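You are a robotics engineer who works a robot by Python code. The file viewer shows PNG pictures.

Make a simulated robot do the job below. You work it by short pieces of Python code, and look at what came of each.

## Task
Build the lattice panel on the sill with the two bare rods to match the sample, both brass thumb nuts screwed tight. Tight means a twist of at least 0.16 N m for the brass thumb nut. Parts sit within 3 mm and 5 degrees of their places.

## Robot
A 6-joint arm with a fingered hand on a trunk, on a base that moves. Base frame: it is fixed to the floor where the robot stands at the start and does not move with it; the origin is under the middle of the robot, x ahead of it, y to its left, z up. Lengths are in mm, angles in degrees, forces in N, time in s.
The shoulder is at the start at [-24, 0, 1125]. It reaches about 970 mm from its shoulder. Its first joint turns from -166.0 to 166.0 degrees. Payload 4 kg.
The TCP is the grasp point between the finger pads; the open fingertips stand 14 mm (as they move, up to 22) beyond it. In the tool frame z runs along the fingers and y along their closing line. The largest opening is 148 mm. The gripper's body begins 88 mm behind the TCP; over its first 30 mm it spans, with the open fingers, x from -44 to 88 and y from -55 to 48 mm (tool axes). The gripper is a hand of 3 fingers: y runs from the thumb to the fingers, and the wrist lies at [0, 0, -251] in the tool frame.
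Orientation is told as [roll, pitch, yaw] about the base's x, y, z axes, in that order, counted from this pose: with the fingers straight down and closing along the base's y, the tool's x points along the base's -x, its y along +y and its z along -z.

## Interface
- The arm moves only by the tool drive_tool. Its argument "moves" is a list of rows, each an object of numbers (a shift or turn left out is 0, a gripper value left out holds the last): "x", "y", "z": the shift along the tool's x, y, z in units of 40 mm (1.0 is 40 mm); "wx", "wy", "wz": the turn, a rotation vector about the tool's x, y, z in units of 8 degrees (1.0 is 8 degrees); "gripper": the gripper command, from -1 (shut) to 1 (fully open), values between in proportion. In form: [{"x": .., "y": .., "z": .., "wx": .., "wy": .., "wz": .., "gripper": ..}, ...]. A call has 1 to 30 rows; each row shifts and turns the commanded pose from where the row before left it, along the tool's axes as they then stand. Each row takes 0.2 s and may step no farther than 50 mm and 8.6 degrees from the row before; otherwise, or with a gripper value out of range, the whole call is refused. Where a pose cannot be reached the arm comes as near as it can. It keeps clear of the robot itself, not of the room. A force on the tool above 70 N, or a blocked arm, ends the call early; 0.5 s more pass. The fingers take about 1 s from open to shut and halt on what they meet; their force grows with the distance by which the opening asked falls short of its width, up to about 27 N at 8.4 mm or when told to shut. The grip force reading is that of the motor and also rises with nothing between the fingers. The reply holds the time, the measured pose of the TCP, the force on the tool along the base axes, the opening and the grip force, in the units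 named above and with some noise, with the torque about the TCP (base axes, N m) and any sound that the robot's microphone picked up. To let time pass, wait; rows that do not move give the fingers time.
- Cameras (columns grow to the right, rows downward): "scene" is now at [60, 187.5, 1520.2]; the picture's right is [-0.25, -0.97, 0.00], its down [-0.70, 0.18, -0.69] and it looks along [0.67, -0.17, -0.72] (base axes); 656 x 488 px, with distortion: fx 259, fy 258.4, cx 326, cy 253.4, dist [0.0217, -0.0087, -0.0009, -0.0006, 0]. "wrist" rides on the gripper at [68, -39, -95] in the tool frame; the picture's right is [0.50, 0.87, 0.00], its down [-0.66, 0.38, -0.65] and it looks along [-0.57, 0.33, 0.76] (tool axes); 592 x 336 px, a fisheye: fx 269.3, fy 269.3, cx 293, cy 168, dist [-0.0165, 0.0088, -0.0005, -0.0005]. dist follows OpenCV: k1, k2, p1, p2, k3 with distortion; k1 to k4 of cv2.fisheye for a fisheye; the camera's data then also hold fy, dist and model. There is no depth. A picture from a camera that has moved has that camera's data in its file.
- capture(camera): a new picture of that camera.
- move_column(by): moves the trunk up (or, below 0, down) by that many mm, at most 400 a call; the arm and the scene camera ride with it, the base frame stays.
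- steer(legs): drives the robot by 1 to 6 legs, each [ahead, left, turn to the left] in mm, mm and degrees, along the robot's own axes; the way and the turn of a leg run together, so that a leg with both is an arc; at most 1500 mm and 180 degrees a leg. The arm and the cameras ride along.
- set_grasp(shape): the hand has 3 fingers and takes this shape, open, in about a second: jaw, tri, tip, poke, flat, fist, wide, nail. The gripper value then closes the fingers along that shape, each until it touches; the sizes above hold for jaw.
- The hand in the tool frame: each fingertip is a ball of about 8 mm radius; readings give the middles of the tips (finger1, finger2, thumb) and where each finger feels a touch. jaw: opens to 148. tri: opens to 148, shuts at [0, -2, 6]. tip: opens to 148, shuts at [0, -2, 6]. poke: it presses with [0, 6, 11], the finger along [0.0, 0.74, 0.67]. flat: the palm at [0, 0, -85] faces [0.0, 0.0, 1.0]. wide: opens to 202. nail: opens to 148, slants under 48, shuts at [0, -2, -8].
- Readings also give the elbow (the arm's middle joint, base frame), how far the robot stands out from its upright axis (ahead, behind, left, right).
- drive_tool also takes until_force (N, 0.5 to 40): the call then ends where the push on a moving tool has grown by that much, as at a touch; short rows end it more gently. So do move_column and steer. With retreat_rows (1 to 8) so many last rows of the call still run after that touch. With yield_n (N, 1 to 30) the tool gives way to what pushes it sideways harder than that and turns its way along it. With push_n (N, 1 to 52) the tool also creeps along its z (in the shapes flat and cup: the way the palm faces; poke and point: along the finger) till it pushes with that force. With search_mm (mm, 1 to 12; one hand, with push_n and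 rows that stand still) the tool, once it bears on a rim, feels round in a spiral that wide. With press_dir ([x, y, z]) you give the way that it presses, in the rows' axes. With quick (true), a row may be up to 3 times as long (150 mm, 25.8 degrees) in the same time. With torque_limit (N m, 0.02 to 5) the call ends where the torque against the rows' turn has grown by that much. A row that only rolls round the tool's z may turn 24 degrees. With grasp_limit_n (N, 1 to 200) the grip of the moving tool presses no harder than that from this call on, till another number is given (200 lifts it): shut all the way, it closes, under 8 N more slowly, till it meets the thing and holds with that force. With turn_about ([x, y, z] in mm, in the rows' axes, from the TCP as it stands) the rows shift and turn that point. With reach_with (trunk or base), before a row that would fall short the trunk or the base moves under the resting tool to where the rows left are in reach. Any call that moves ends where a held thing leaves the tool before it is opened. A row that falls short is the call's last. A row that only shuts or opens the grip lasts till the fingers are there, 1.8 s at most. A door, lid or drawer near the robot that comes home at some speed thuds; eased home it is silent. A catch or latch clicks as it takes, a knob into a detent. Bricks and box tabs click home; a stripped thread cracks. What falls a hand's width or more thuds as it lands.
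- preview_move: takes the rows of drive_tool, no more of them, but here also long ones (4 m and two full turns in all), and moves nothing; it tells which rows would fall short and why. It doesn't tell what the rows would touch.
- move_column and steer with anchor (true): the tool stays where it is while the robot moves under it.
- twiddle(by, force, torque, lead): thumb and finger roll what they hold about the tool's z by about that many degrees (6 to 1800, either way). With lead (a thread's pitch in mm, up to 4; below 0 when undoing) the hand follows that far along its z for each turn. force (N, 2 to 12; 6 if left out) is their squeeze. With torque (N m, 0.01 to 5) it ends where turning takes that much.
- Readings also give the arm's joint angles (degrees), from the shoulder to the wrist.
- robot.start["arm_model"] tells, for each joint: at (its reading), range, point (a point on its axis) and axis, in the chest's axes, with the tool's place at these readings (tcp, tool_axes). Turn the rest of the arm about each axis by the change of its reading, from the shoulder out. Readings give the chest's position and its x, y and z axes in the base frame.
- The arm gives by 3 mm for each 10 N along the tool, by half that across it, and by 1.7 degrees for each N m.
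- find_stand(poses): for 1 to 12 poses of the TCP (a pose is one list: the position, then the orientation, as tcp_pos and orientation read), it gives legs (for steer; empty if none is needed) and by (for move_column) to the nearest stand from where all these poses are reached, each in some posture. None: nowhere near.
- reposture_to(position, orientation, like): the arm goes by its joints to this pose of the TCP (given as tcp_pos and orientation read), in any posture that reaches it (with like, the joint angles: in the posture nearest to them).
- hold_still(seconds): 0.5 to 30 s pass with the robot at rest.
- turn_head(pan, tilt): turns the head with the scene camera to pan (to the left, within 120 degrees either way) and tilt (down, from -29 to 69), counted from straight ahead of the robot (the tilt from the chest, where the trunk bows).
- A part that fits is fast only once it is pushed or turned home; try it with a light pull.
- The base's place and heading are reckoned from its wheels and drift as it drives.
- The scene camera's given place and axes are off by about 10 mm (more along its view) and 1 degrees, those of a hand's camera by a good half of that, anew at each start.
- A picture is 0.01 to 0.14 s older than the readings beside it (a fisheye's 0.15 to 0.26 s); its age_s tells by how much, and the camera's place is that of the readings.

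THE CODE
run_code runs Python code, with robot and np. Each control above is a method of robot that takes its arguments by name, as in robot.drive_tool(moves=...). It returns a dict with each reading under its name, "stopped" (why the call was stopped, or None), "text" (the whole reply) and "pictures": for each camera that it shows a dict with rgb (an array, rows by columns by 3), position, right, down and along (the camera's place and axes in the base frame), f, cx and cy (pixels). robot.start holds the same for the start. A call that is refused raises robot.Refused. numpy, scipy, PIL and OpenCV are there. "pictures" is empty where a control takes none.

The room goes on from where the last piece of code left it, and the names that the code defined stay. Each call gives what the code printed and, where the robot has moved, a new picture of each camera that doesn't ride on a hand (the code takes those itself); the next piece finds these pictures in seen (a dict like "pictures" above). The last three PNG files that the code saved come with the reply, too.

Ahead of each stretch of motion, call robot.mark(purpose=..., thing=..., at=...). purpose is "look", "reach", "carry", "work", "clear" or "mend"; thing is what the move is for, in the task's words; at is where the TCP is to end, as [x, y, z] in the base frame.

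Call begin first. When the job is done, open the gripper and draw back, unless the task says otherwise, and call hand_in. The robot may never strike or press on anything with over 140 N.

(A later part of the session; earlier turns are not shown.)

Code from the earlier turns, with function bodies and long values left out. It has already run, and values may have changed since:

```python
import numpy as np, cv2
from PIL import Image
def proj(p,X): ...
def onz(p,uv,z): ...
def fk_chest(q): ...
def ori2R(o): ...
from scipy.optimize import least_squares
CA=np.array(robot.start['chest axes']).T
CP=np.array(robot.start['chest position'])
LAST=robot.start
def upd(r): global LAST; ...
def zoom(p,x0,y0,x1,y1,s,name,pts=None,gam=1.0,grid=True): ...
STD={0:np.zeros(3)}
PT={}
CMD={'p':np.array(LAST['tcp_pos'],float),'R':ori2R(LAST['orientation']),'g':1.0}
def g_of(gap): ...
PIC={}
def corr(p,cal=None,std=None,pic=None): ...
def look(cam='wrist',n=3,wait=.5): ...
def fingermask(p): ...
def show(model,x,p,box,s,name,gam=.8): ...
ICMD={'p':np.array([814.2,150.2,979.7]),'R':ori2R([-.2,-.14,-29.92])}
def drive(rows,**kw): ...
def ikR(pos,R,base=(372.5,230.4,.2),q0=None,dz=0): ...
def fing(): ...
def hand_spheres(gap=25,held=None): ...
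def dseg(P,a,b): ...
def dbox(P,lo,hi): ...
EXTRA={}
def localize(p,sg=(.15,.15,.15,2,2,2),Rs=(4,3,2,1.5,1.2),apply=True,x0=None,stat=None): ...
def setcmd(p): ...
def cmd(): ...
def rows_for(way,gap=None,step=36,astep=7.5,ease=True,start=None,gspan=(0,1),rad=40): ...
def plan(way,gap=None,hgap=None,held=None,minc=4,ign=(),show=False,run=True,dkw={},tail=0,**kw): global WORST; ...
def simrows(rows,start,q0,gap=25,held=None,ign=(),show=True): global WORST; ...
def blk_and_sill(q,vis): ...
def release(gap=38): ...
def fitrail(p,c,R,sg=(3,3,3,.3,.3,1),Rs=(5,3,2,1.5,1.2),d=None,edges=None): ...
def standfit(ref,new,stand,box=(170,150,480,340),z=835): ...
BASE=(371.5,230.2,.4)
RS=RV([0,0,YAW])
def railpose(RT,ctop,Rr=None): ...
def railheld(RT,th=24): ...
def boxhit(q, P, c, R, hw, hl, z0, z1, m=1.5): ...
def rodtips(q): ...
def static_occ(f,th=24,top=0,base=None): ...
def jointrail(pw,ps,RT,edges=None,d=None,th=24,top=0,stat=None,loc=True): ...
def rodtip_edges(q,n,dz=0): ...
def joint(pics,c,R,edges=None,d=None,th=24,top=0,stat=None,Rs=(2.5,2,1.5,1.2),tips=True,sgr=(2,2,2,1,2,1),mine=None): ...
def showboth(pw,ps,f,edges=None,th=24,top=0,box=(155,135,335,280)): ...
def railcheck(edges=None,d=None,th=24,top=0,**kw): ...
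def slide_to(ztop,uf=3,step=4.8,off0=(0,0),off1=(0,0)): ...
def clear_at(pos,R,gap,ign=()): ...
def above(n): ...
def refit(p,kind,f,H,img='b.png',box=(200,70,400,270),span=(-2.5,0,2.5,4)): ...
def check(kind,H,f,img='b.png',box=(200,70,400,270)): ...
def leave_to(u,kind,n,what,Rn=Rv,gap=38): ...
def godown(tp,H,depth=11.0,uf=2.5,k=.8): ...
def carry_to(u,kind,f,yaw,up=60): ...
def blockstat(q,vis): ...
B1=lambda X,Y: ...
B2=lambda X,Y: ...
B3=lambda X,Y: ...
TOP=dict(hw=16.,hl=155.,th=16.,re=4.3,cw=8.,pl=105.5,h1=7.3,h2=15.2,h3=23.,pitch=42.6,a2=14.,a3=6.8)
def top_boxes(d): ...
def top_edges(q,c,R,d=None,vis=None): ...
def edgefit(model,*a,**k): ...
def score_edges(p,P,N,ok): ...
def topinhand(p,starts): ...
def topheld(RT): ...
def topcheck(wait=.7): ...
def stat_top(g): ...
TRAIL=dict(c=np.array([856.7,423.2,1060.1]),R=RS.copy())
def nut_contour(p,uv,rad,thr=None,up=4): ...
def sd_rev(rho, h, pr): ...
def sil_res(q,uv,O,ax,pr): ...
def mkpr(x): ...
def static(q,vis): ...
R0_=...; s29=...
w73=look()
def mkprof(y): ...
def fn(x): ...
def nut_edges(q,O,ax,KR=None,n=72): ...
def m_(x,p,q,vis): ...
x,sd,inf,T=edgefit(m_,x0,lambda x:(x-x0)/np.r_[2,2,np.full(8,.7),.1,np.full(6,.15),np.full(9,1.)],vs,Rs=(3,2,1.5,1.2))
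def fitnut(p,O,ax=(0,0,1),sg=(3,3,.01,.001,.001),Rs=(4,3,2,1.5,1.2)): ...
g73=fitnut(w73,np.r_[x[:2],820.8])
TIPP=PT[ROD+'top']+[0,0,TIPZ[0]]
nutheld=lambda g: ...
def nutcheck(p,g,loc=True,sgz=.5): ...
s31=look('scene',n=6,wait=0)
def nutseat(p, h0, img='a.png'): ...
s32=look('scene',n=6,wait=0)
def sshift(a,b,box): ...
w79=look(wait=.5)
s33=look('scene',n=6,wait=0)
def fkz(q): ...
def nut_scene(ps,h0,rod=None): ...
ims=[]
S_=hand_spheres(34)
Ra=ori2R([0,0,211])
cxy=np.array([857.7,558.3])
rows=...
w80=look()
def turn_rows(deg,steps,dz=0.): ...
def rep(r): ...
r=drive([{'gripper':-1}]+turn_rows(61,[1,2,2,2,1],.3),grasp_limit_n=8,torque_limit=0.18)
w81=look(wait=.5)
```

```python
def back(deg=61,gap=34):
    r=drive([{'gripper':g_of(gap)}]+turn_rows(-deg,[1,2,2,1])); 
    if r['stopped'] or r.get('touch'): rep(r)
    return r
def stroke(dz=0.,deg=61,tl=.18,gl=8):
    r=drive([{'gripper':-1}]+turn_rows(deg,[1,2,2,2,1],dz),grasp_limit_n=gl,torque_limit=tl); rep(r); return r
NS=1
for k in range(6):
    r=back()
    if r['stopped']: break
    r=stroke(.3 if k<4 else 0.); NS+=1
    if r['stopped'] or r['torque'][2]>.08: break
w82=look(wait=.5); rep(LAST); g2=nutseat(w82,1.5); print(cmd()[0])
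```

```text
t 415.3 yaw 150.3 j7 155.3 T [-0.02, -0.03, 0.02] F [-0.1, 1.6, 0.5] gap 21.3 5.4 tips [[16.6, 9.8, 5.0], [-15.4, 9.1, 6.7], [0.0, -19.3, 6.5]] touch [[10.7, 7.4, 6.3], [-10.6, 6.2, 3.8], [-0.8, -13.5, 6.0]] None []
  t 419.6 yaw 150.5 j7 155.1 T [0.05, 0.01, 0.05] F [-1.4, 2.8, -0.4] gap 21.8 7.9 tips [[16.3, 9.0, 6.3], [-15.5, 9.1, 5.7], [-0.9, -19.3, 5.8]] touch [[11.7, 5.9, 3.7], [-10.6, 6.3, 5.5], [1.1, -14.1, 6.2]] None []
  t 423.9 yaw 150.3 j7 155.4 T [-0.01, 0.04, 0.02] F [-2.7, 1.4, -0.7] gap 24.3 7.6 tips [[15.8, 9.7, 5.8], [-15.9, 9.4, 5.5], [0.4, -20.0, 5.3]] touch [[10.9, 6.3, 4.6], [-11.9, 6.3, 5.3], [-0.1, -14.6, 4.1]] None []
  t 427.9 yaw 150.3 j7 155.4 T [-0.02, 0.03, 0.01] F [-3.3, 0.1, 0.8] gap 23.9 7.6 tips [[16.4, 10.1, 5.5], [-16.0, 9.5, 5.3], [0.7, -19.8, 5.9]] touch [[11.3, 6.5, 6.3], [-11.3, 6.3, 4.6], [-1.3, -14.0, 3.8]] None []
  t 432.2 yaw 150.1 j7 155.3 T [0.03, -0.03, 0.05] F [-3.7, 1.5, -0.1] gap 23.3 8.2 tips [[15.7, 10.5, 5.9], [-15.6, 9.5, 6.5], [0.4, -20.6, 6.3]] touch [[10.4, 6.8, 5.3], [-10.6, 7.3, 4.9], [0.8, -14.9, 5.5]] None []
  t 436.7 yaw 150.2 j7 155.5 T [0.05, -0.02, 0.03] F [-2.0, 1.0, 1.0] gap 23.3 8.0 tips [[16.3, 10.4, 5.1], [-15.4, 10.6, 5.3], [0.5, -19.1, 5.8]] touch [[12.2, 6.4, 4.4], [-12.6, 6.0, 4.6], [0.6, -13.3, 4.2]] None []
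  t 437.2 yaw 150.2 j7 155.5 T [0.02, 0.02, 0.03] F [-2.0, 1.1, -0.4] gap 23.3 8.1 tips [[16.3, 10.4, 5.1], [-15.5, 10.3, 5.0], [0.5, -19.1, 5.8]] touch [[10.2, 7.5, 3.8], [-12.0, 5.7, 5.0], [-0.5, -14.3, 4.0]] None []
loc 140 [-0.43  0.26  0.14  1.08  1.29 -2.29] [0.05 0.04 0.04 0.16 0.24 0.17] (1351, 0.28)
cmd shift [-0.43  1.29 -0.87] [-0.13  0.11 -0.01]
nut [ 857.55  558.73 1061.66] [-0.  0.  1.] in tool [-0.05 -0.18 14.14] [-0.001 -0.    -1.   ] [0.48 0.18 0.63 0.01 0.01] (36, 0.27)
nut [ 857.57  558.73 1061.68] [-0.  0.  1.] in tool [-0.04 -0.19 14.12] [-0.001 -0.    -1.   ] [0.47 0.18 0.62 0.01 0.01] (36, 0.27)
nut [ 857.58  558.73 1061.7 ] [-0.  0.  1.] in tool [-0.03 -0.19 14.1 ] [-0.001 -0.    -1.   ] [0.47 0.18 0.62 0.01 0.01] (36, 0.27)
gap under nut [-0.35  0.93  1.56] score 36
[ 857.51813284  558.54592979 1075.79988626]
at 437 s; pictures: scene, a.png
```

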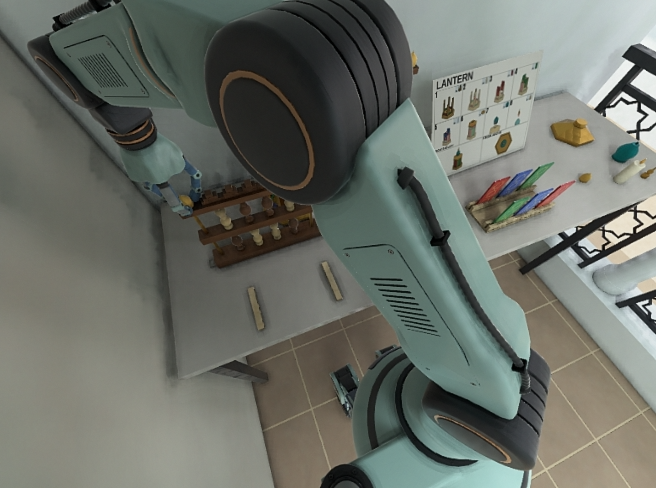

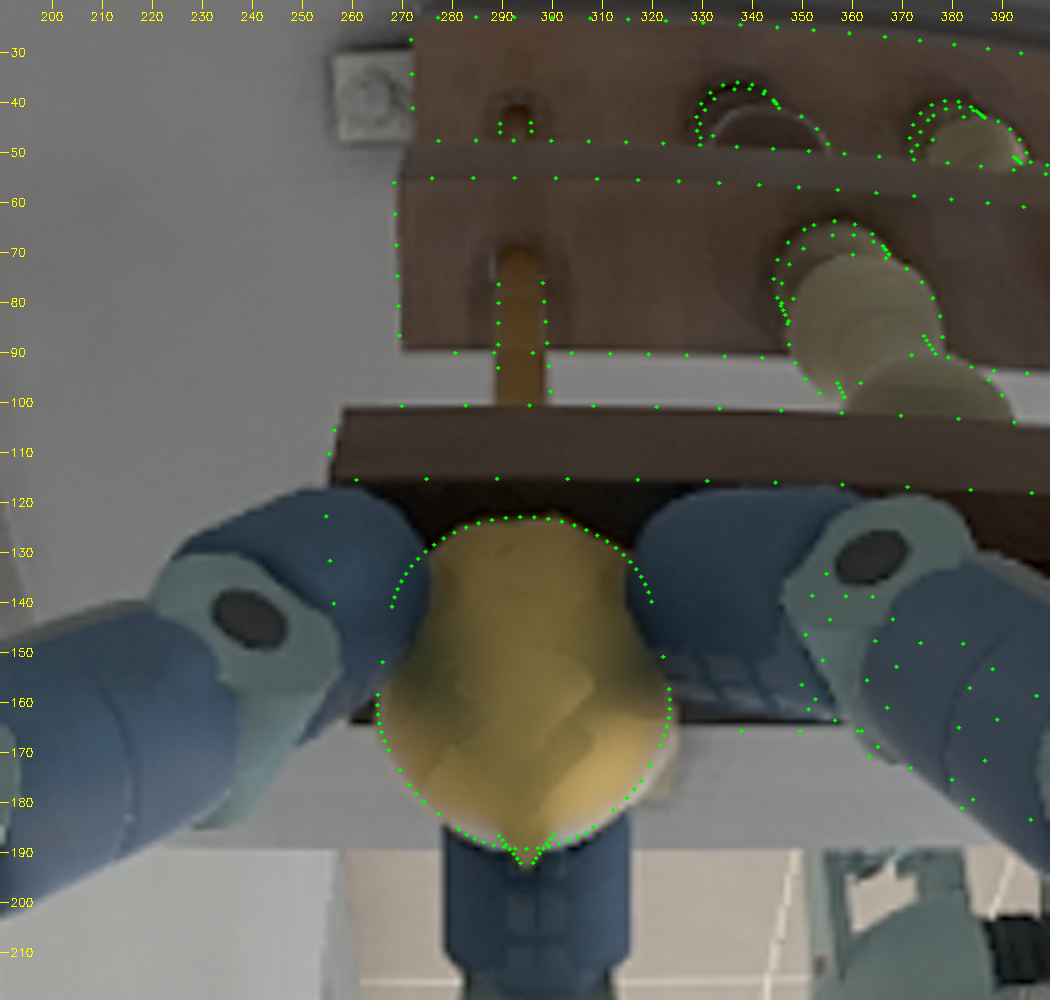

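```python
for k in range(8):
    r=back()
    if r['stopped']: break
    r=stroke(); NS+=1
    if r['stopped'] or r['torque'][2]>.085: break
w83=look(wait=.5); rep(LAST); g2=nutseat(w83,0.5); print(cmd()[0],NS)
```

```text
t 441.1 yaw 150.5 j7 155.3 T [-0.02, -0.04, 0.0] F [-1.0, 0.1, -0.4] gap 22.6 5.9 tips [[17.1, 10.3, 6.4], [-16.4, 8.7, 6.6], [0.3, -18.8, 6.0]] touch [[11.0, 7.2, 5.9], [-11.7, 6.5, 4.3], [-0.9, -14.0, 4.8]] None []
  t 445.3 yaw 150.4 j7 155.0 T [0.05, -0.02, -0.01] F [-2.4, 4.0, 0.3] gap 20.8 8.6 tips [[15.9, 9.9, 5.7], [-16.0, 8.1, 5.9], [0.6, -19.2, 5.6]] touch [[11.3, 6.6, 5.1], [-11.3, 7.4, 5.4], [0.9, -13.7, 5.8]] None []
  t 449.6 yaw 150.3 j7 155.4 T [-0.02, 0.0, -0.01] F [-2.4, 0.5, -0.3] gap 22.7 5.9 tips [[15.2, 9.5, 5.5], [-16.6, 10.0, 5.3], [-1.0, -19.9, 5.5]] touch [[11.2, 6.2, 5.4], [-11.9, 6.0, 5.0], [0.4, -14.9, 4.0]] None []
  t 454.5 yaw 150.7 j7 154.9 T [-0.04, 0.04, 0.13] F [-1.6, -3.3, -0.8] gap 22.9 8.1 tips [[15.8, 8.9, 5.3], [-15.0, 10.9, 6.5], [-0.3, -20.0, 5.8]] touch [[11.1, 6.3, 4.3], [-10.0, 6.7, 5.3], [0.6, -15.5, 4.7]] None []
  t 455.1 yaw 150.7 j7 154.9 T [-0.01, 0.0, 0.15] F [-1.1, -2.5, -1.4] gap 22.9 7.8 tips [[15.8, 8.9, 5.3], [-15.0, 10.9, 6.5], [-0.3, -20.0, 5.8]] touch [[11.6, 5.6, 4.6], [-12.4, 6.5, 4.9], [1.0, -15.6, 3.3]] None []
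loc 141 [-0.27  0.29  0.12  0.47  2.53 -3.4 ] [0.05 0.04 0.04 0.17 0.24 0.17] (1346, 0.28)
cmd shift [ 0.9  -0.92 -0.52] [ 0.16 -0.08  0.53]
nut [ 857.83  558.37 1061.43] [0.001 0.001 1.   ] in tool [-0.87 -0.31 13.85] [-0.001 -0.005 -1.   ] [0.41 0.19 0.57 0.01 0.01] (38, 0.27)
nut [ 857.85  558.37 1061.46] [0.001 0.002 1.   ] in tool [-0.85 -0.32 13.82] [-0.001 -0.005 -1.   ] [0.41 0.19 0.57 0.01 0.01] (37, 0.27)
nut [ 857.85  558.37 1061.46] [0.001 0.001 1.   ] in tool [-0.85 -0.32 13.82] [-0.001 -0.005 -1.   ] [0.4  0.18 0.56 0.01 0.01] (38, 0.27)
gap under nut [-0.07  0.57  1.33] score 35
[ 858.42129529  557.62345627 1075.27930118] 11
at 455 s; pictures: scene, a.png
```

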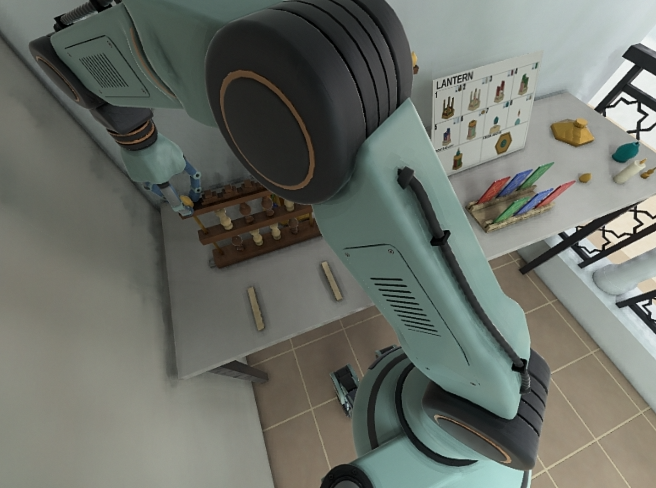

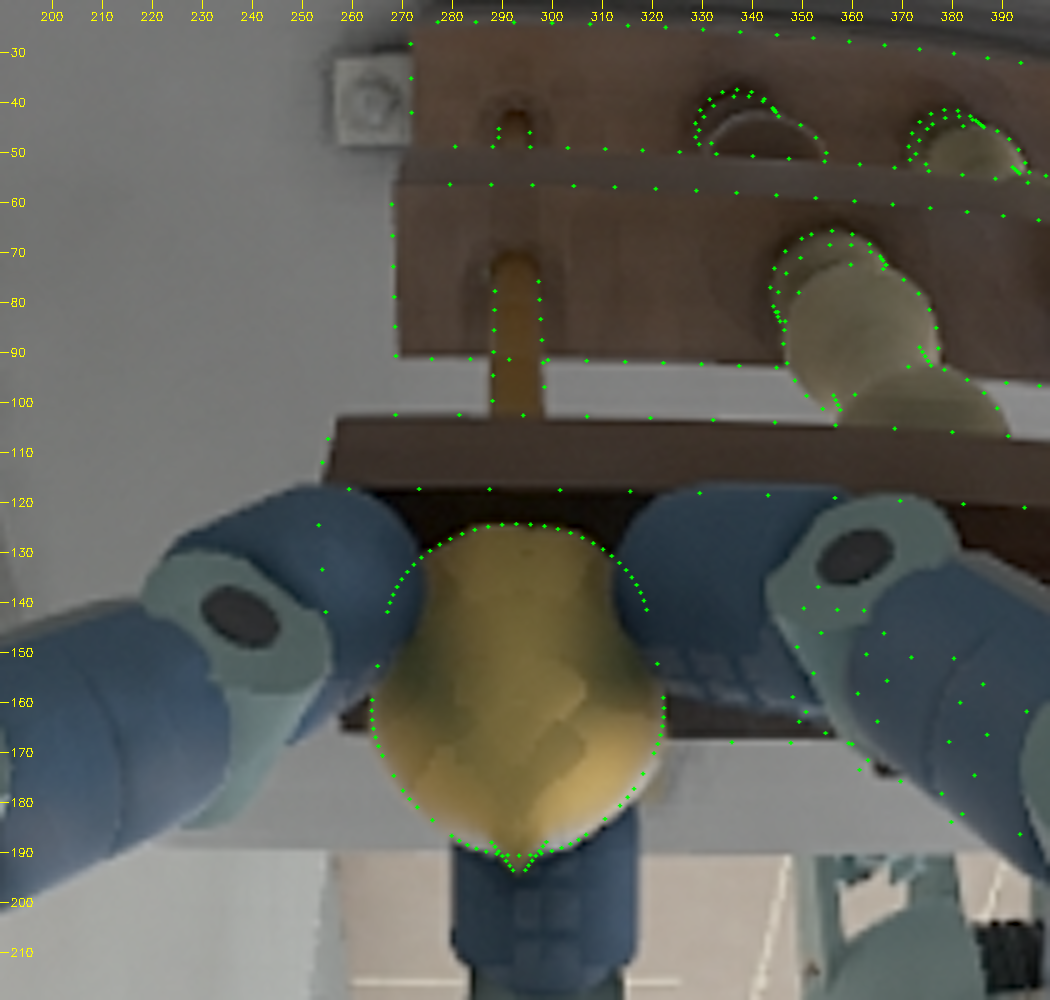

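```python
r=back(deg=45)
r=drive([{'gripper':-1}],grasp_limit_n=14); rep(r)
def meanT(n=4):
    T=[];
    for i in range(n): T.append(upd(robot.hold_still(seconds=.5))['torque'])
    return np.mean(T,0).round(3),[t[2] for t in T]
y0=r['joint angles'][6]; T0=r['torque'][2]
r=drive(turn_rows(45,np.ones(15)),torque_limit=0.21); rep(r); print(r['text'].splitlines()[-1])
w84=look(wait=.5); rep(LAST); print('turned',LAST['joint angles'][6]-y0)
zoom(w84,190,20,400,220,5,'a.png',gam=.7)
```

```text
t 458.1 yaw -164.5 j7 110.0 T [0.0, 0.03, -0.06] F [-0.4, 0.6, 0.2] gap 22.3 13.9 tips [[15.9, 9.6, 6.3], [-15.0, 9.1, 6.5], [0.2, -19.9, 6.0]] touch [[12.2, 5.9, 5.0], [-11.2, 5.8, 6.0], [-1.3, -14.5, 6.4]] None []
  t 460.2 yaw -178.7 j7 124.2 T [0.01, 0.04, 0.22] F [0.4, 0.1, 0.9] gap 23.2 14.1 tips [[16.4, 8.4, 6.2], [-14.1, 9.9, 4.7], [0.4, -19.8, 5.3]] touch [[12.9, 5.6, 4.8], [-11.5, 5.9, 5.5], [0.5, -14.2, 5.3]] stopped in row 6: the torque grew by the amount asked; the commanded pose is now the measured one []
stopped in row 6: the torque grew by the amount asked; the commanded pose is now the measured one
  t 460.8 yaw -178.8 j7 124.3 T [0.03, 0.03, 0.2] F [-0.4, -0.9, -0.4] gap 23.2 14.0 tips [[16.4, 8.4, 6.2], [-14.1, 9.9, 4.7], [-0.4, -18.9, 4.5]] touch [[12.6, 5.2, 5.0], [-11.2, 5.2, 5.0], [-0.6, -15.4, 4.9]] None []
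turned 14.299999999999997
at 461 s; pictures: scene, a.png
```

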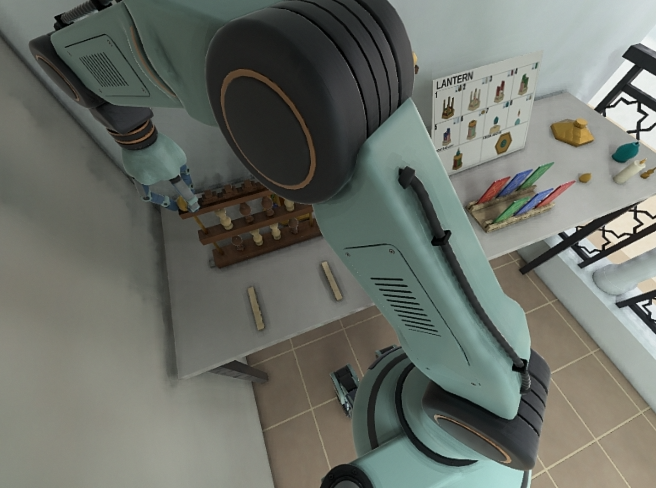

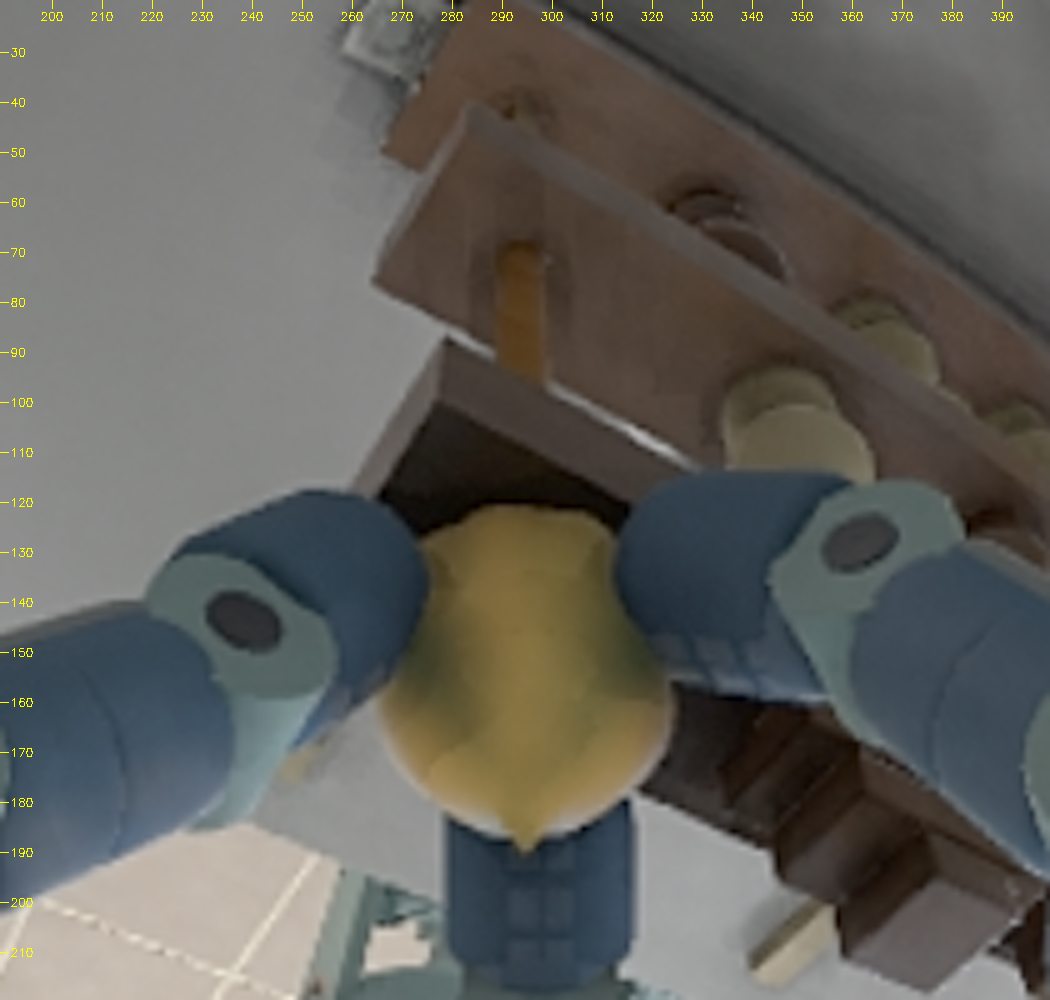

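```python
def readT(n=10):
    T=[];F=[]
    for i in range(n):
        c=robot.capture(camera='wrist'); T.append(c.get('torque')); F.append(c.get('wrist_force'))
    return T,F,c['t']
T,F,t_=readT(); print(t_,T); 
if T[0] is not None: print(np.mean(T,0).round(3),np.std(T,0).round(3),np.mean(F,0).round(2))
```

```text
Traceback (most recent call last):
  File "code161", line 6, in <module>
    T,F,t_=readT(); print(t_,T);
           ~~~~~^^
  File "code161", line 5, in readT
    return T,F,c['t']
               ~^^^^^
KeyError: 't'
at 461 s; pictures: none, as the robot has not moved
```

```python
print(meanT(3),LAST['joint angles'],LAST['mean force'])
```

```text
(array([-0.01 ,  0.033,  0.203]), [0.17, 0.2, 0.24]) [-33.6, 31.9, 0.0, 69.1, -3.8, 72.3, 124.3] [0.35, -0.23, -0.22]
at 462 s; pictures: scene
```

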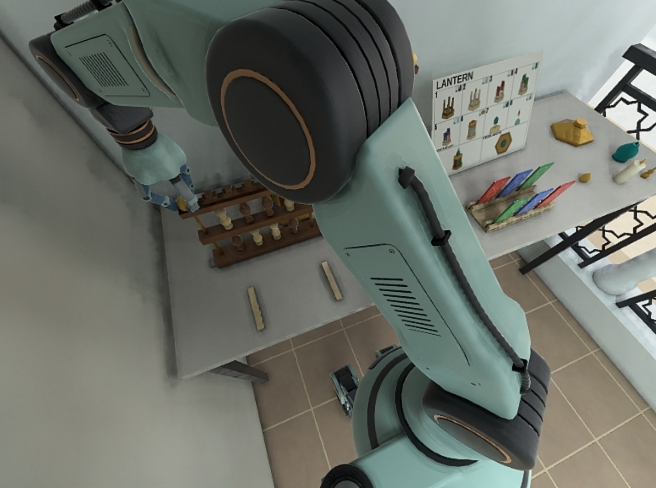

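```python
robot.mark(purpose='clear',thing='brass thumb nut',at=[858,558,1122])
release(42); p=look(); g2=nutseat(p,0.5,'b.png')
BARE=['rodR']; NUTS={'rodL':0.}
EXTRA['nutL']=lambda P:np.minimum(dseg(P,np.r_[PT['rodL'][:2],1062],np.r_[PT['rodL'][:2],1073])-14.2,dseg(P,np.r_[PT['rodL'][:2],1062],np.r_[PT['rodL'][:2],1092])-3)
t,R=cmd(); Rn2=ori2R([0,0,-100])
way=[(np.r_[PT['rodL'][:2],1090],None),(np.r_[PT['rodL'][:2],1128],None),((775,430,1128),ori2R([0,0,-170])),((722,80,1060),ori2R([0,0,-140])),((666,-340,1008),Rn2)]
robot.mark(purpose='reach',thing='brass thumb nut',at=[696,-665,838])
r=plan(way,gap=46,hgap=44,step=45,rad=25,minc=-1,gspan=(.3,.5),run=False,show=True)
for pos,R_ in(((696,-665,838),Rn2),((696,-665,1008),Rn2),((854,288,1122),R0_),((854,288,1077),R0_)): print(ikR(np.array(pos,float),R_,base=(401.5,-95,.4),q0=[0,40,70,0,60,-50]))
```

```text
tips [[25.4, 14.4, 6.2], [-24.8, 15.4, 6.2], [0.1, -29.1, 6.0]] touch None gap 42.3 force 0.1 F [-0.1, 1.0, 0.1]
loc 143 [-0.5   0.1   0.19 -0.04  1.32 -3.55] [0.05 0.04 0.04 0.2  0.17 0.2 ] (794, 0.32)
cmd shift [-1.1   1.64 -3.25] [-0.47  0.12 -0.54]
nut [ 857.72  558.25 1060.67] [-0.001  0.001  1.   ] in tool [ 1.07 -0.45 13.54] [-0.001 -0.006 -1.   ] [0.35 0.22 0.55 0.01 0.01] (61, 0.31)
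nut [ 857.73  558.25 1060.69] [-0.001  0.001  1.   ] in tool [ 1.08 -0.45 13.52] [-0.001 -0.006 -1.   ] [0.34 0.22 0.55 0.01 0.01] (61, 0.31)
nut [ 857.74  558.26 1060.7 ] [-0.     0.001  1.   ] in tool [ 1.09 -0.46 13.51] [-0.    -0.006 -1.   ] [0.34 0.22 0.55 0.01 0.01] (61, 0.3)
gap under nut [-0.18  0.45  0.57] score 54
1 [ 858.  558. 1092.] [-34.  32.  67.  -4.  75. 125.] 0.0 (9.7, 'nutL', 'finger')
2 [ 849.  545. 1127.] [-34.  29.  67.  -4.  78. 123.] 0.0 (23.6, 'nutL', 'finger')
3 [ 826.  508. 1128.] [-32.  22.  78.  -4.  74. 119.] 0.0 (30.8, 'toprail', 'finger')
4 [ 802.  471. 1128.] [-30.  15.  87.  -4.  71. 114.] 0.0 (35.2, 'toprail', 'finger')
5 [ 779.  433. 1127.] [-27.  10.  96.  -4.  68. 109.] 0.0 (47.7, 'toprail', 'finger')
6 [ 769.  391. 1120.] [-22.   6. 102.  -3.  65. 100.] 0.0 (49.8, 'toprail', 'finger')
7 [ 763.  349. 1112.] [-17.   3. 106.  -2.  63.  91.] 0.0 (48.0, 'toprail', 'finger')
8 [ 756.  306. 1104.] [-11.   1. 110.  -2.  61.  81.] 0.0 (55.8, 'toprail', 'finger')
9 [ 750.  263. 1096.] [ -5.   0. 113.  -1.  59.  71.] 0.0 (55.3, 'toprail', 'finger')
10 [ 743.  221. 1087.] [  2.  -0. 115.   0.  57.  60.] 0.0 (70.6, 'toprail', 'finger')
11 [ 737.  178. 1079.] [  9.  -0. 117.   1.  56.  49.] 0.0 (100.1, 'toprail', 'finger')
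12 [ 730.  135. 1071.] [ 15.   1. 117.   2.  55.  38.] 0.0 (123.8, 'toprail', 'cam')
13 [ 724.   92. 1063.] [ 22.   3. 117.   4.  54.  28.] 0.0 (144.4, 'toprail', 'cam')
14 [ 718.   49. 1056.] [ 28.   5. 115.   4.  53.  17.] 0.0 (173.8, 'toprail', 'cam')
15 [ 712.    6. 1051.] [ 34.   8. 113.   5.  53.   6.] 0.0 (181.5, 'card', 'finger')
16 [ 706.  -37. 1045.] [ 39.  11. 109.   6.  54.  -3.] 0.0 (169.3, 'card', 'finger')
17 [ 701.  -80. 1040.] [ 44.  15. 105.   6.  55. -12.] 0.0 (138.7, 'panes', 'finger')
18 [ 695. -124. 1035.] [ 48.  19. 100.   7.  56. -21.] 0.0 (105.5, 'panes', 'finger')
19 [ 689. -167. 1029.] [ 52.  24.  94.   7.  58. -28.] 0.0 (80.3, 'panes', 'finger')
20 [ 683. -210. 1024.] [ 55.  29.  87.   7.  60. -36.] 0.0 (67.6, 'panes', 'finger')
21 [ 678. -253. 1019.] [ 58.  34.  79.   7.  63. -42.] 0.0 (57.2, 'panes', 'finger')
22 [ 672. -297. 1013.] [ 61.  40.  70.   7.  67. -49.] 0.0 (52.0, 'panes', 'finger')
23 [ 667. -329. 1009.] [ 62.  45.  61.   7.  70. -53.] 0.0 (48.6, 'panes', 'finger')
24 [ 666. -340. 1008.] [ 63.  47.  58.   7.  72. -54.] 0.0 (47.5, 'panes', 'finger')
[(6.9, 'nutL', 'finger', 1), (10.5, 'toprail', 'finger', 1), (18.0, 'rodL', 'finger', 1), (39.3, 's_u1', 'finger', 1)] end q [ 63.  47.  58.   7.  72. -54.]
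NOT RUN 24 6.9 every row is in reach
fingertips at the last pose, as now bent (base frame): [[690.0, -316.0, 998.0], [682.0, -366.0, 998.0], [643.0, -334.0, 998.0]]
(array([ 61.,  59.,  63.,   8.,  54., -55.]), np.float64(0.0), array([ 564., -392., 1260.]), array([ 696., -665., 1089.]))
(array([ 63.,  47.,  58.,   7.,  72., -54.]), np.float64(0.0), array([ 545., -360., 1332.]), array([ 696., -665., 1259.]))
(array([-41.,  33.,  61.,  -5.,  81., -48.]), np.float64(0.0), array([ 592.,   60., 1392.]), array([ 854.,  288., 1373.]))
(array([-40.,  34.,  67.,  -5.,  74., -48.]), np.float64(0.0), array([ 597.,   62., 1388.]), array([ 854.,  288., 1328.]))
at 464 s; pictures: scene, b.png
```

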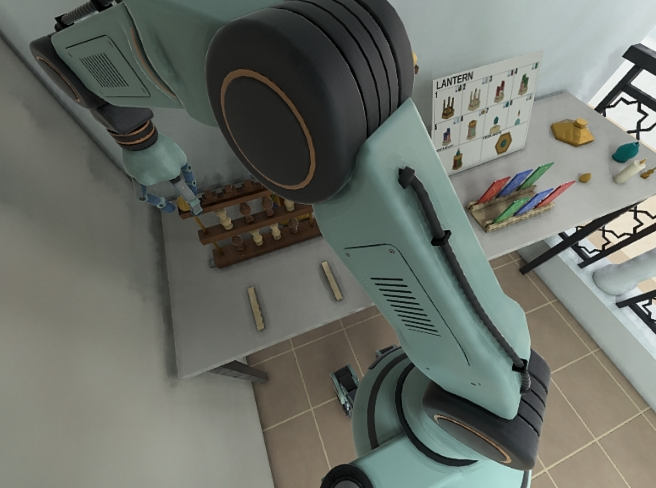

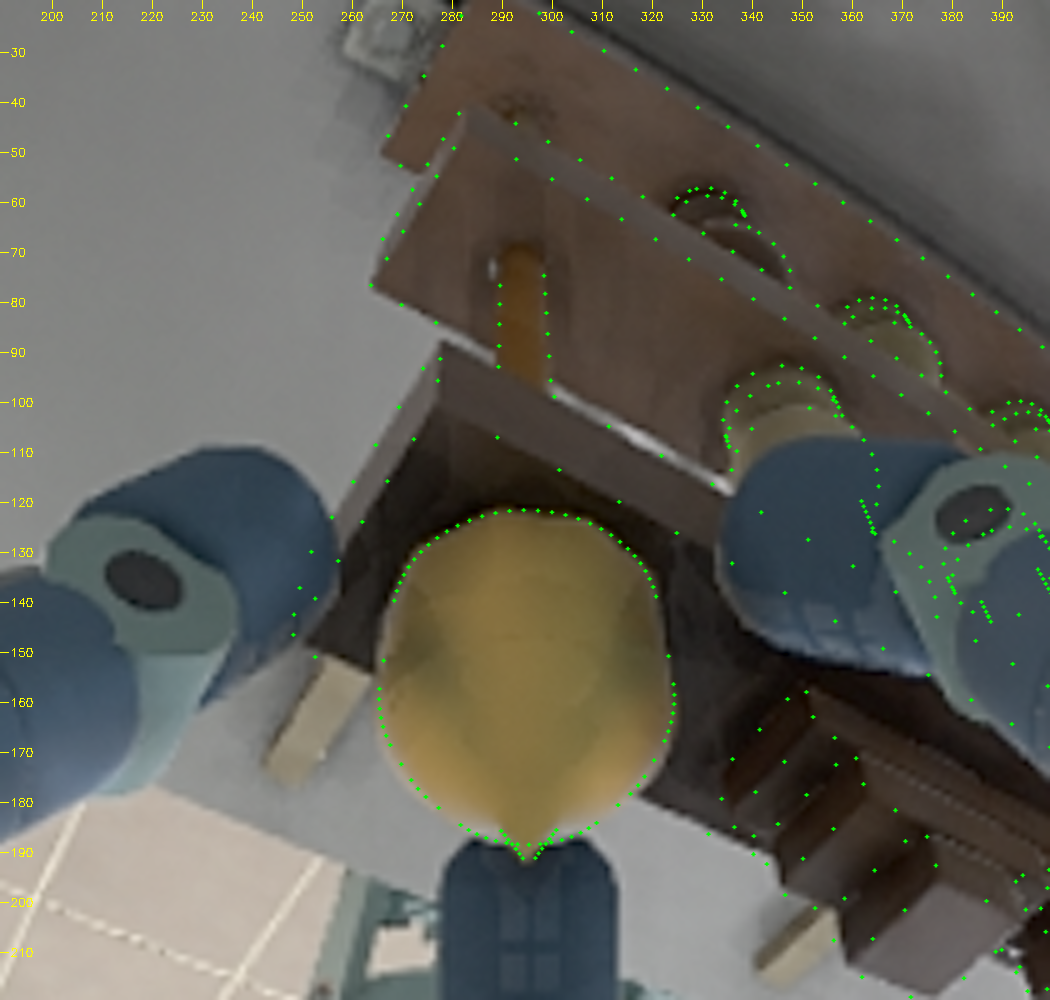

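```python
way[0]=(np.r_[PT['rodL'][:2],1090],None); way[1]=(np.r_[PT['rodL'][:2],1132],None); way[-1]=((666,-340,1012),Rn2)
r=plan(way,gap=46,hgap=44,step=42,rad=20,minc=-1,gspan=(.3,.5))
if r and not r['stopped']:
    s34=look('scene',n=6,wait=0)
    b0=np.array(LAST['robot x, y, heading']); r=upd(robot.steer(legs=[[28,-325,0]])); print(r['stopped'],r['robot x, y, heading'],r['tcp_pos'])
    b1=np.array(LAST['robot x, y, heading']); BASE=tuple(np.array(BASE)+b1-b0); STAND=4; STD[4]=STD[3].copy(); print(BASE)
    w85=look(); setcmd(w85); s35=look('scene',n=6,wait=0)
    zoom(w85,0,0,592,336,2,'a.png',gam=.8,pts=proj(corr(w85),[[696.8,-664.3,851]]))
    zoom(s34,155,135,335,280,7,'b.png',gam=.65)
    q=corr(s35); P_,N_,ok=static(q,True); zoom(s35,20,180,280,340,5,'c.png',gam=.7,pts=proj(q,P_[ok][::5]))
```

```text
[(6.8, 'nutL', 'finger', 1), (9.9, 'toprail', 'finger', 1), (17.9, 'rodL', 'finger', 1), (38.9, 's_u1', 'finger', 1)] end q [ 63.  47.  58.   7.  72. -54.]
ran 26 rows; stop None [62.9, 47.8, 0.0, 56.5, 7.1, 72.8, -54.4]
None [410.6, -102.7, 1.5] [711.5, -665.1, 1009.1]
(np.float64(410.5), np.float64(-102.30000000000003), np.float64(0.7))
cmd shift [  36.44 -329.14   -3.28] [0.32 0.16 0.35]
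at 474 s; pictures: scene, a.png, b.png, c.png
```

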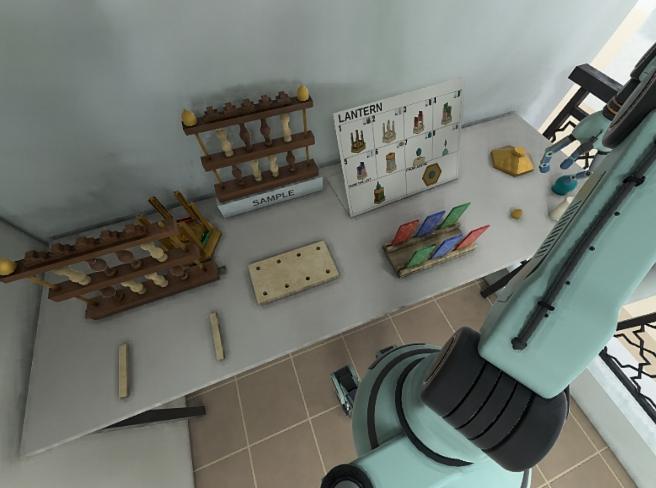

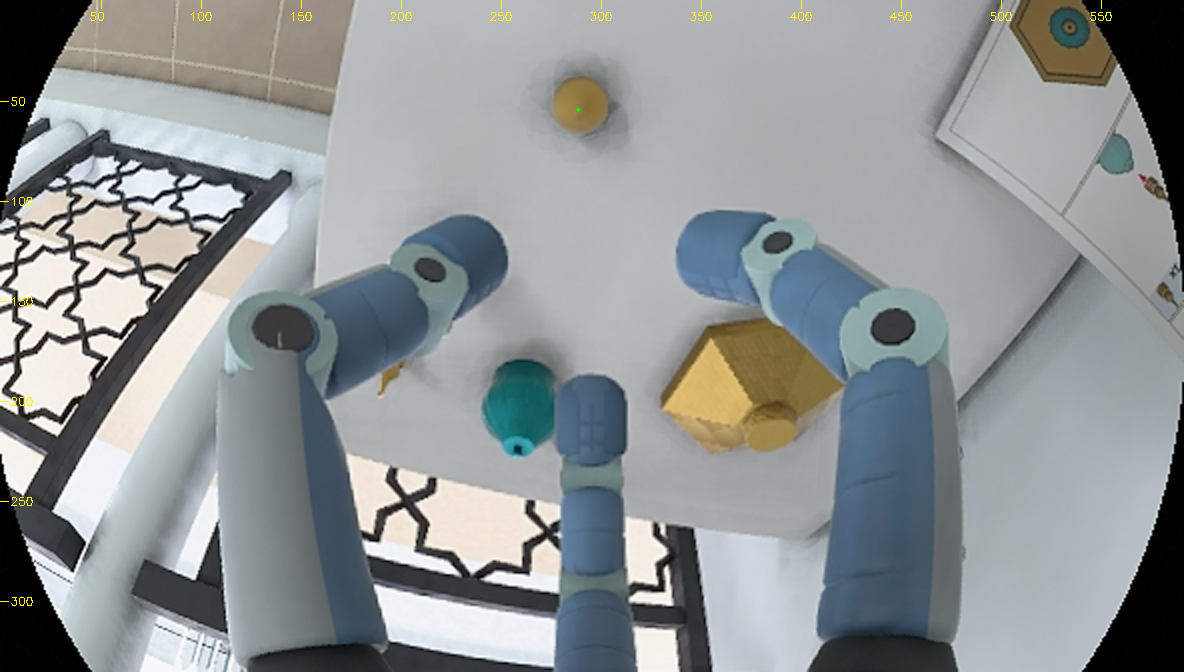

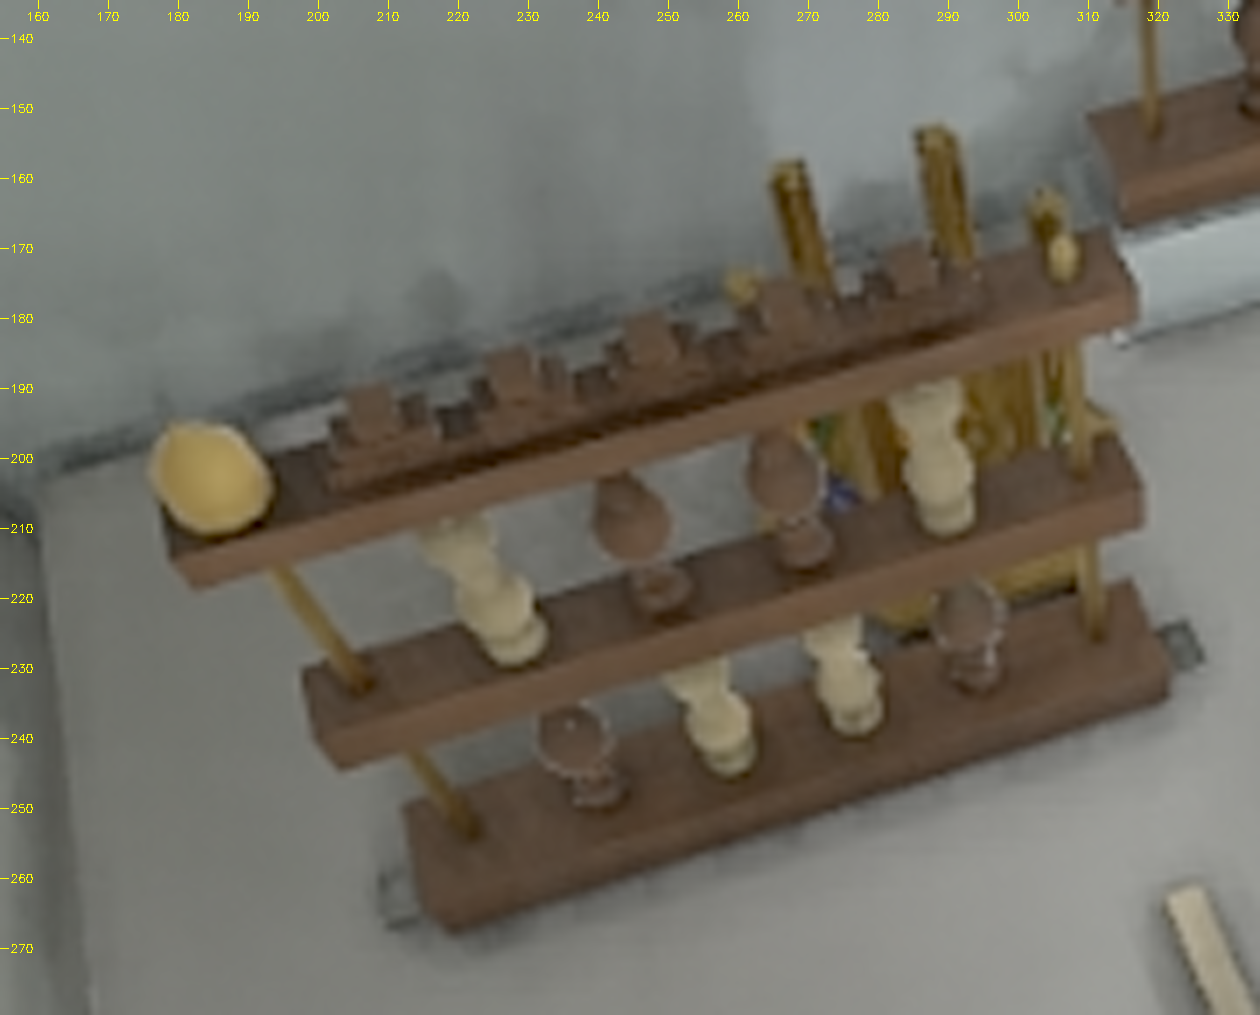

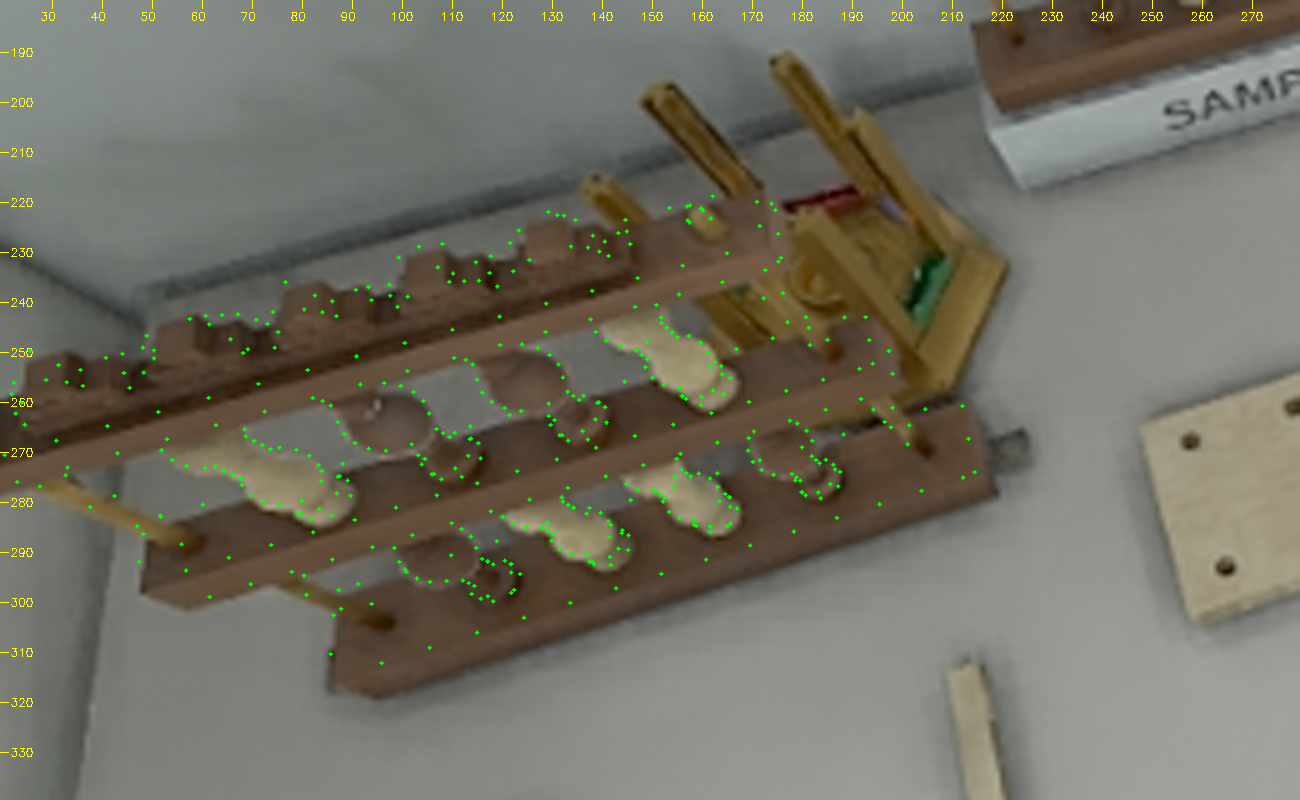

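```python
localize(s34,sg=(.1,.1,.1,1,1,1),Rs=(2,1.5,1.2))
ga=fitrail(s34,TRAIL['c'],RS,sg=(1,1,.02,.02,.02,.5),Rs=(2,1.5,1.2),edges=top_edges)
localize(s29,sg=(.1,.1,.1,1,1,1),Rs=(2,1.5,1.2)); gb=fitrail(s29,TRAIL['c'],RS,sg=(1,1,.02,.02,.02,.5),Rs=(2,1.5,1.2),edges=top_edges)
# the drift of stand 4: the scene camera against the panel and the block, with this camera's usual small offset
x=localize(s35,sg=(.02,.02,1.5,10,10,.2),Rs=(4,3,2,1.5,1.2),stat=blk_and_sill,x0=[-.08,.04,0,1.6,.6,-.7])
c=corr(s35)['position']-x[3:]; PIC.pop(s35['id']); d=x-[-.08,.04,0,1.6,.6,-.7]
old=STD[4].copy(); qa=corr(s35)
def fn(s_): STD[4]=s_; q=corr(s35); return np.r_[(q['position']-qa['position'])[:2]-d[3:5],100*(s_[2]-old[2]-d[2])]
STD[4]=least_squares(fn,old).x; print(old,STD[4].round(2)); setcmd(w85)
C=nut_contour(w85,(290,52),24); O=onz(corr(w85),C.mean(0),820.8+9)[0]; O[2]=820.8
g=fitnut(w85,O); PT['nut2']=g['O'].copy(); show(g['m'],g['x'],w85,(255,20,325,90),8,'a.png')
BASE=(406.,-101.,.6); print(ikR(cmd()[0],cmd()[1],base=BASE,q0=np.array(LAST['joint angles'])[[0,1,3,4,5,6]]),LAST['joint angles'])
r=plan([(g['O']+[0,0,58],Rn2)],step=30,hgap=46,minc=5)
w86=look(); setcmd(w86); g=fitnut(w86,g['O'],Rs=(6,4,3,2,1.5,1.2)); show(g['m'],g['x'],w86,(230,50,370,190),6,'b.png')
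```

```text
loc 144 [-0.3   0.1  -0.23  1.97  5.13  0.43] [0.07 0.09 0.1  1.11 1.22 0.64] (2217, 0.22)
rail [ 856.58  423.08 1060.1 ] [-0.    0.   -0.63] sd [0.19 0.16 0.04 0.04 0.04 0.13] (641, 0.17)
loc 125 [-0.06  0.04 -0.04  1.58  0.77 -0.42] [0.06 0.08 0.07 0.97 0.94 0.59] (2200, 0.22)
rail [ 856.84  423.08 1060.1 ] [ 0.    0.   -0.64] sd [0.19 0.17 0.04 0.04 0.04 0.12] (631, 0.19)
loc 146 [-0.1   0.04 -0.34  3.26  6.43 -0.3 ] [0.03 0.01 0.04 0.36 0.56 0.33] (2472, 0.21)
[-0.82263799 -3.65415374 -0.57819867] [ 1.49  0.03 -0.92]
cmd shift [-2.85  4.27 -0.  ] [ 0.    0.   -0.34]
nut [ 695.88 -662.94  820.8 ] [ 0. -0.  1.] in tool [  0.3   -3.3  187.93] [ 0.005 -0.004 -1.   ] [0.19 0.18 0.02 0.   0.  ] (86, 0.15)
(array([ 63.,  46.,  60.,   7.,  71., -54.]), np.float64(0.0), array([ 550., -363., 1337.]), array([ 700., -666., 1259.])) [62.8, 47.6, 0.0, 56.9, 7.1, 72.5, -54.3]
[(43.3, 'table', 'finger', 6), (118.9, 'panes', 'cam', 6), (170.6, 'card', 'finger', 6), (504.0, 'sample', 'forearm', 6)] end q [ 62.  54.  67.   8.  56. -55.]
ran 6 rows; stop None [61.7, 55.0, 0.0, 64.7, 8.0, 56.8, -55.3]
cmd shift [-0.52  2.34  0.31] [-0.13 -0.09 -0.09]
nut [ 695.94 -661.97  820.8 ] [0. 0. 1.] in tool [-1.13  0.7  58.32] [-0.002  0.002 -1.   ] [0.11 0.12 0.02 0.   0.  ] (86, 0.12)
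at 476 s; pictures: scene, a.png, b.png
```

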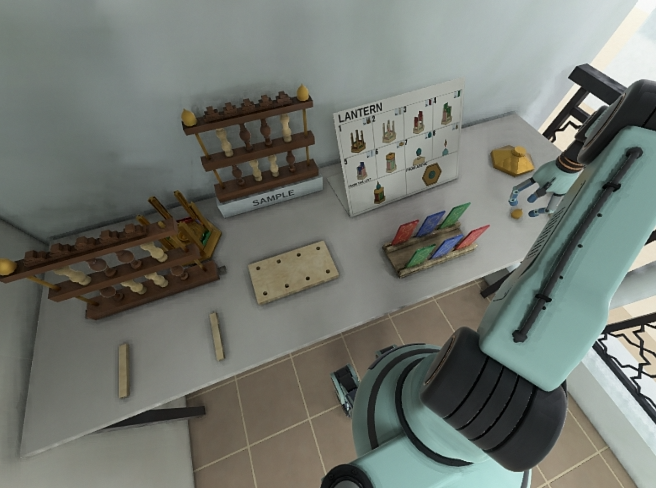

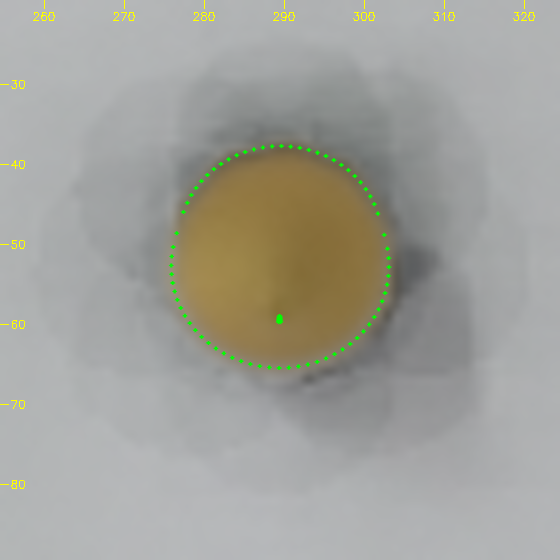

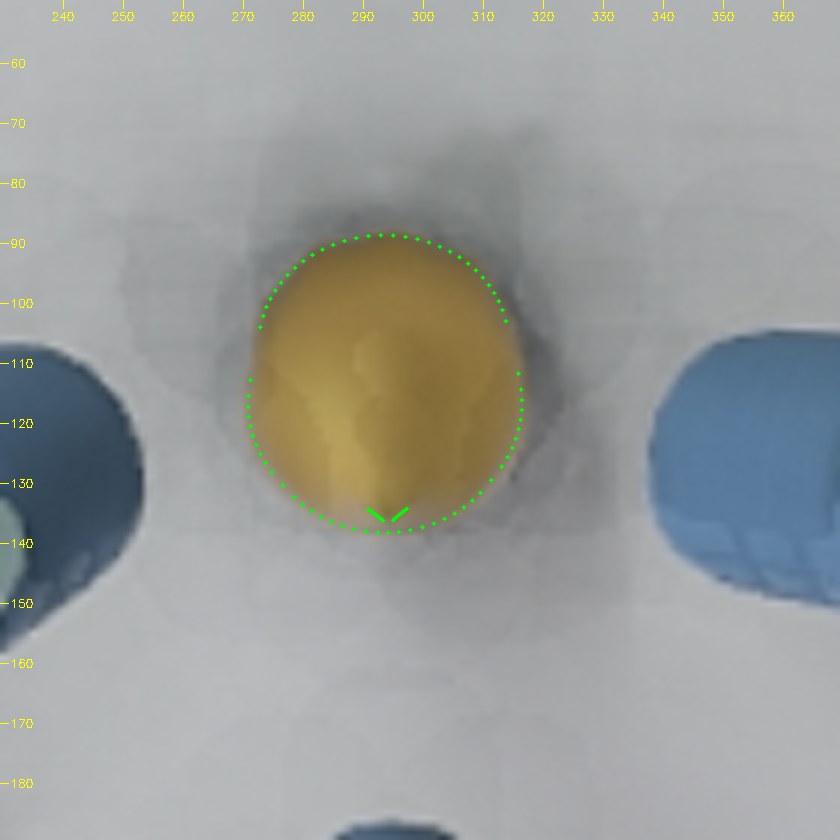

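```python
r=plan([(g['O']+[0,0,17.6],Rn2)],step=15,hgap=46,minc=1,tail=1)
w87=look(); setcmd(w87); fing(); g=fitnut(w87,g['O'],sg=(3,3,2,.001,.001)); g73b=fitnut(w73,g73['O'],sg=(3,3,2,.001,.001))
e=g['Ot']-g73b['Ot']+g73['Ot']-[0,0,17.3]; print('off',e.round(2))
if np.abs(e).max()<3 and not LAST.get('touch'):
    rows=[] if np.abs(e).max()<1.0 else [dict(zip('xyz',(e/40).tolist())),{'x':0.}]
    drive(rows+[{'gripper':-1}],grasp_limit_n=7); fing()
    w88=look(wait=.7); fing(); setcmd(w88); t,R=cmd(); zt=17.3 if rows else 17.3+e[2]
    g=fitnut(w88,t+R@[0,0,zt],sg=(2,2,.3,.02,.02)); show(g['m'],g['x'],w88,(220,90,380,230),7,'a.png',gam=.8)
```

```text
[(2.9, 'table', 'finger', 5), (113.9, 'panes', 'cam', 3), (164.5, 'card', 'finger', 5), (502.4, 'sample', 'forearm', 3)] end q [ 61.  58.  67.   8.  52. -56.]
ran 6 rows; stop None [61.3, 59.3, 0.0, 63.2, 8.2, 54.0, -55.4]
cmd shift [ 0.64 -0.94  0.77] [-0.1  -0.11  0.01]
   tips [[27.3, 16.0, 5.6], [-27.7, 15.9, 6.2], [0.1, -31.4, 7.1]] touch None gap 46.4 force 0.0 F [-0.9, -0.6, 0.5]
nut [ 696.08 -660.65  823.51] [ 0. -0.  1.] in tool [ 2.16 -0.92 15.66] [-0.001  0.002 -1.   ] [0.15 0.32 0.43 0.   0.  ] (84, 0.19)
nut [ 795.8  -122.41  821.65] [ 0. -0.  1.] in tool [ 0.45 -0.24 16.39] [ 0.002 -0.002 -1.   ] [0.3  0.2  0.45 0.   0.  ] (74, 0.14)
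off [ 1.62 -0.57 -0.79]
   tips [[18.8, 10.7, 5.2], [-16.7, 8.5, 6.3], [0.1, -21.5, 5.9]] touch [[13.6, 5.9, 5.9], [-10.4, 6.0, 6.6], [0.7, -14.8, 5.9]] gap 25.2 force 5.5 F [-0.5, -1.1, 0.6]
   tips [[16.9, 9.7, 6.2], [-16.1, 9.2, 5.4], [0.1, -19.8, 6.0]] touch [[12.6, 6.2, 6.1], [-10.6, 7.3, 6.8], [1.0, -15.0, 5.7]] gap 23.4 force 5.4 F [-0.2, -0.1, -0.1]
cmd shift [-0.86 -0.47 -0.39] [-0.01  0.03  0.06]
nut [ 695.8  -661.22  822.13] [ 0.003 -0.001  1.   ] in tool [ 0.55  0.25 17.45] [-0.002  0.005 -1.   ] [0.3  0.42 0.5  0.02 0.04] (37, 0.18)
at 481 s; pictures: scene, a.png
```

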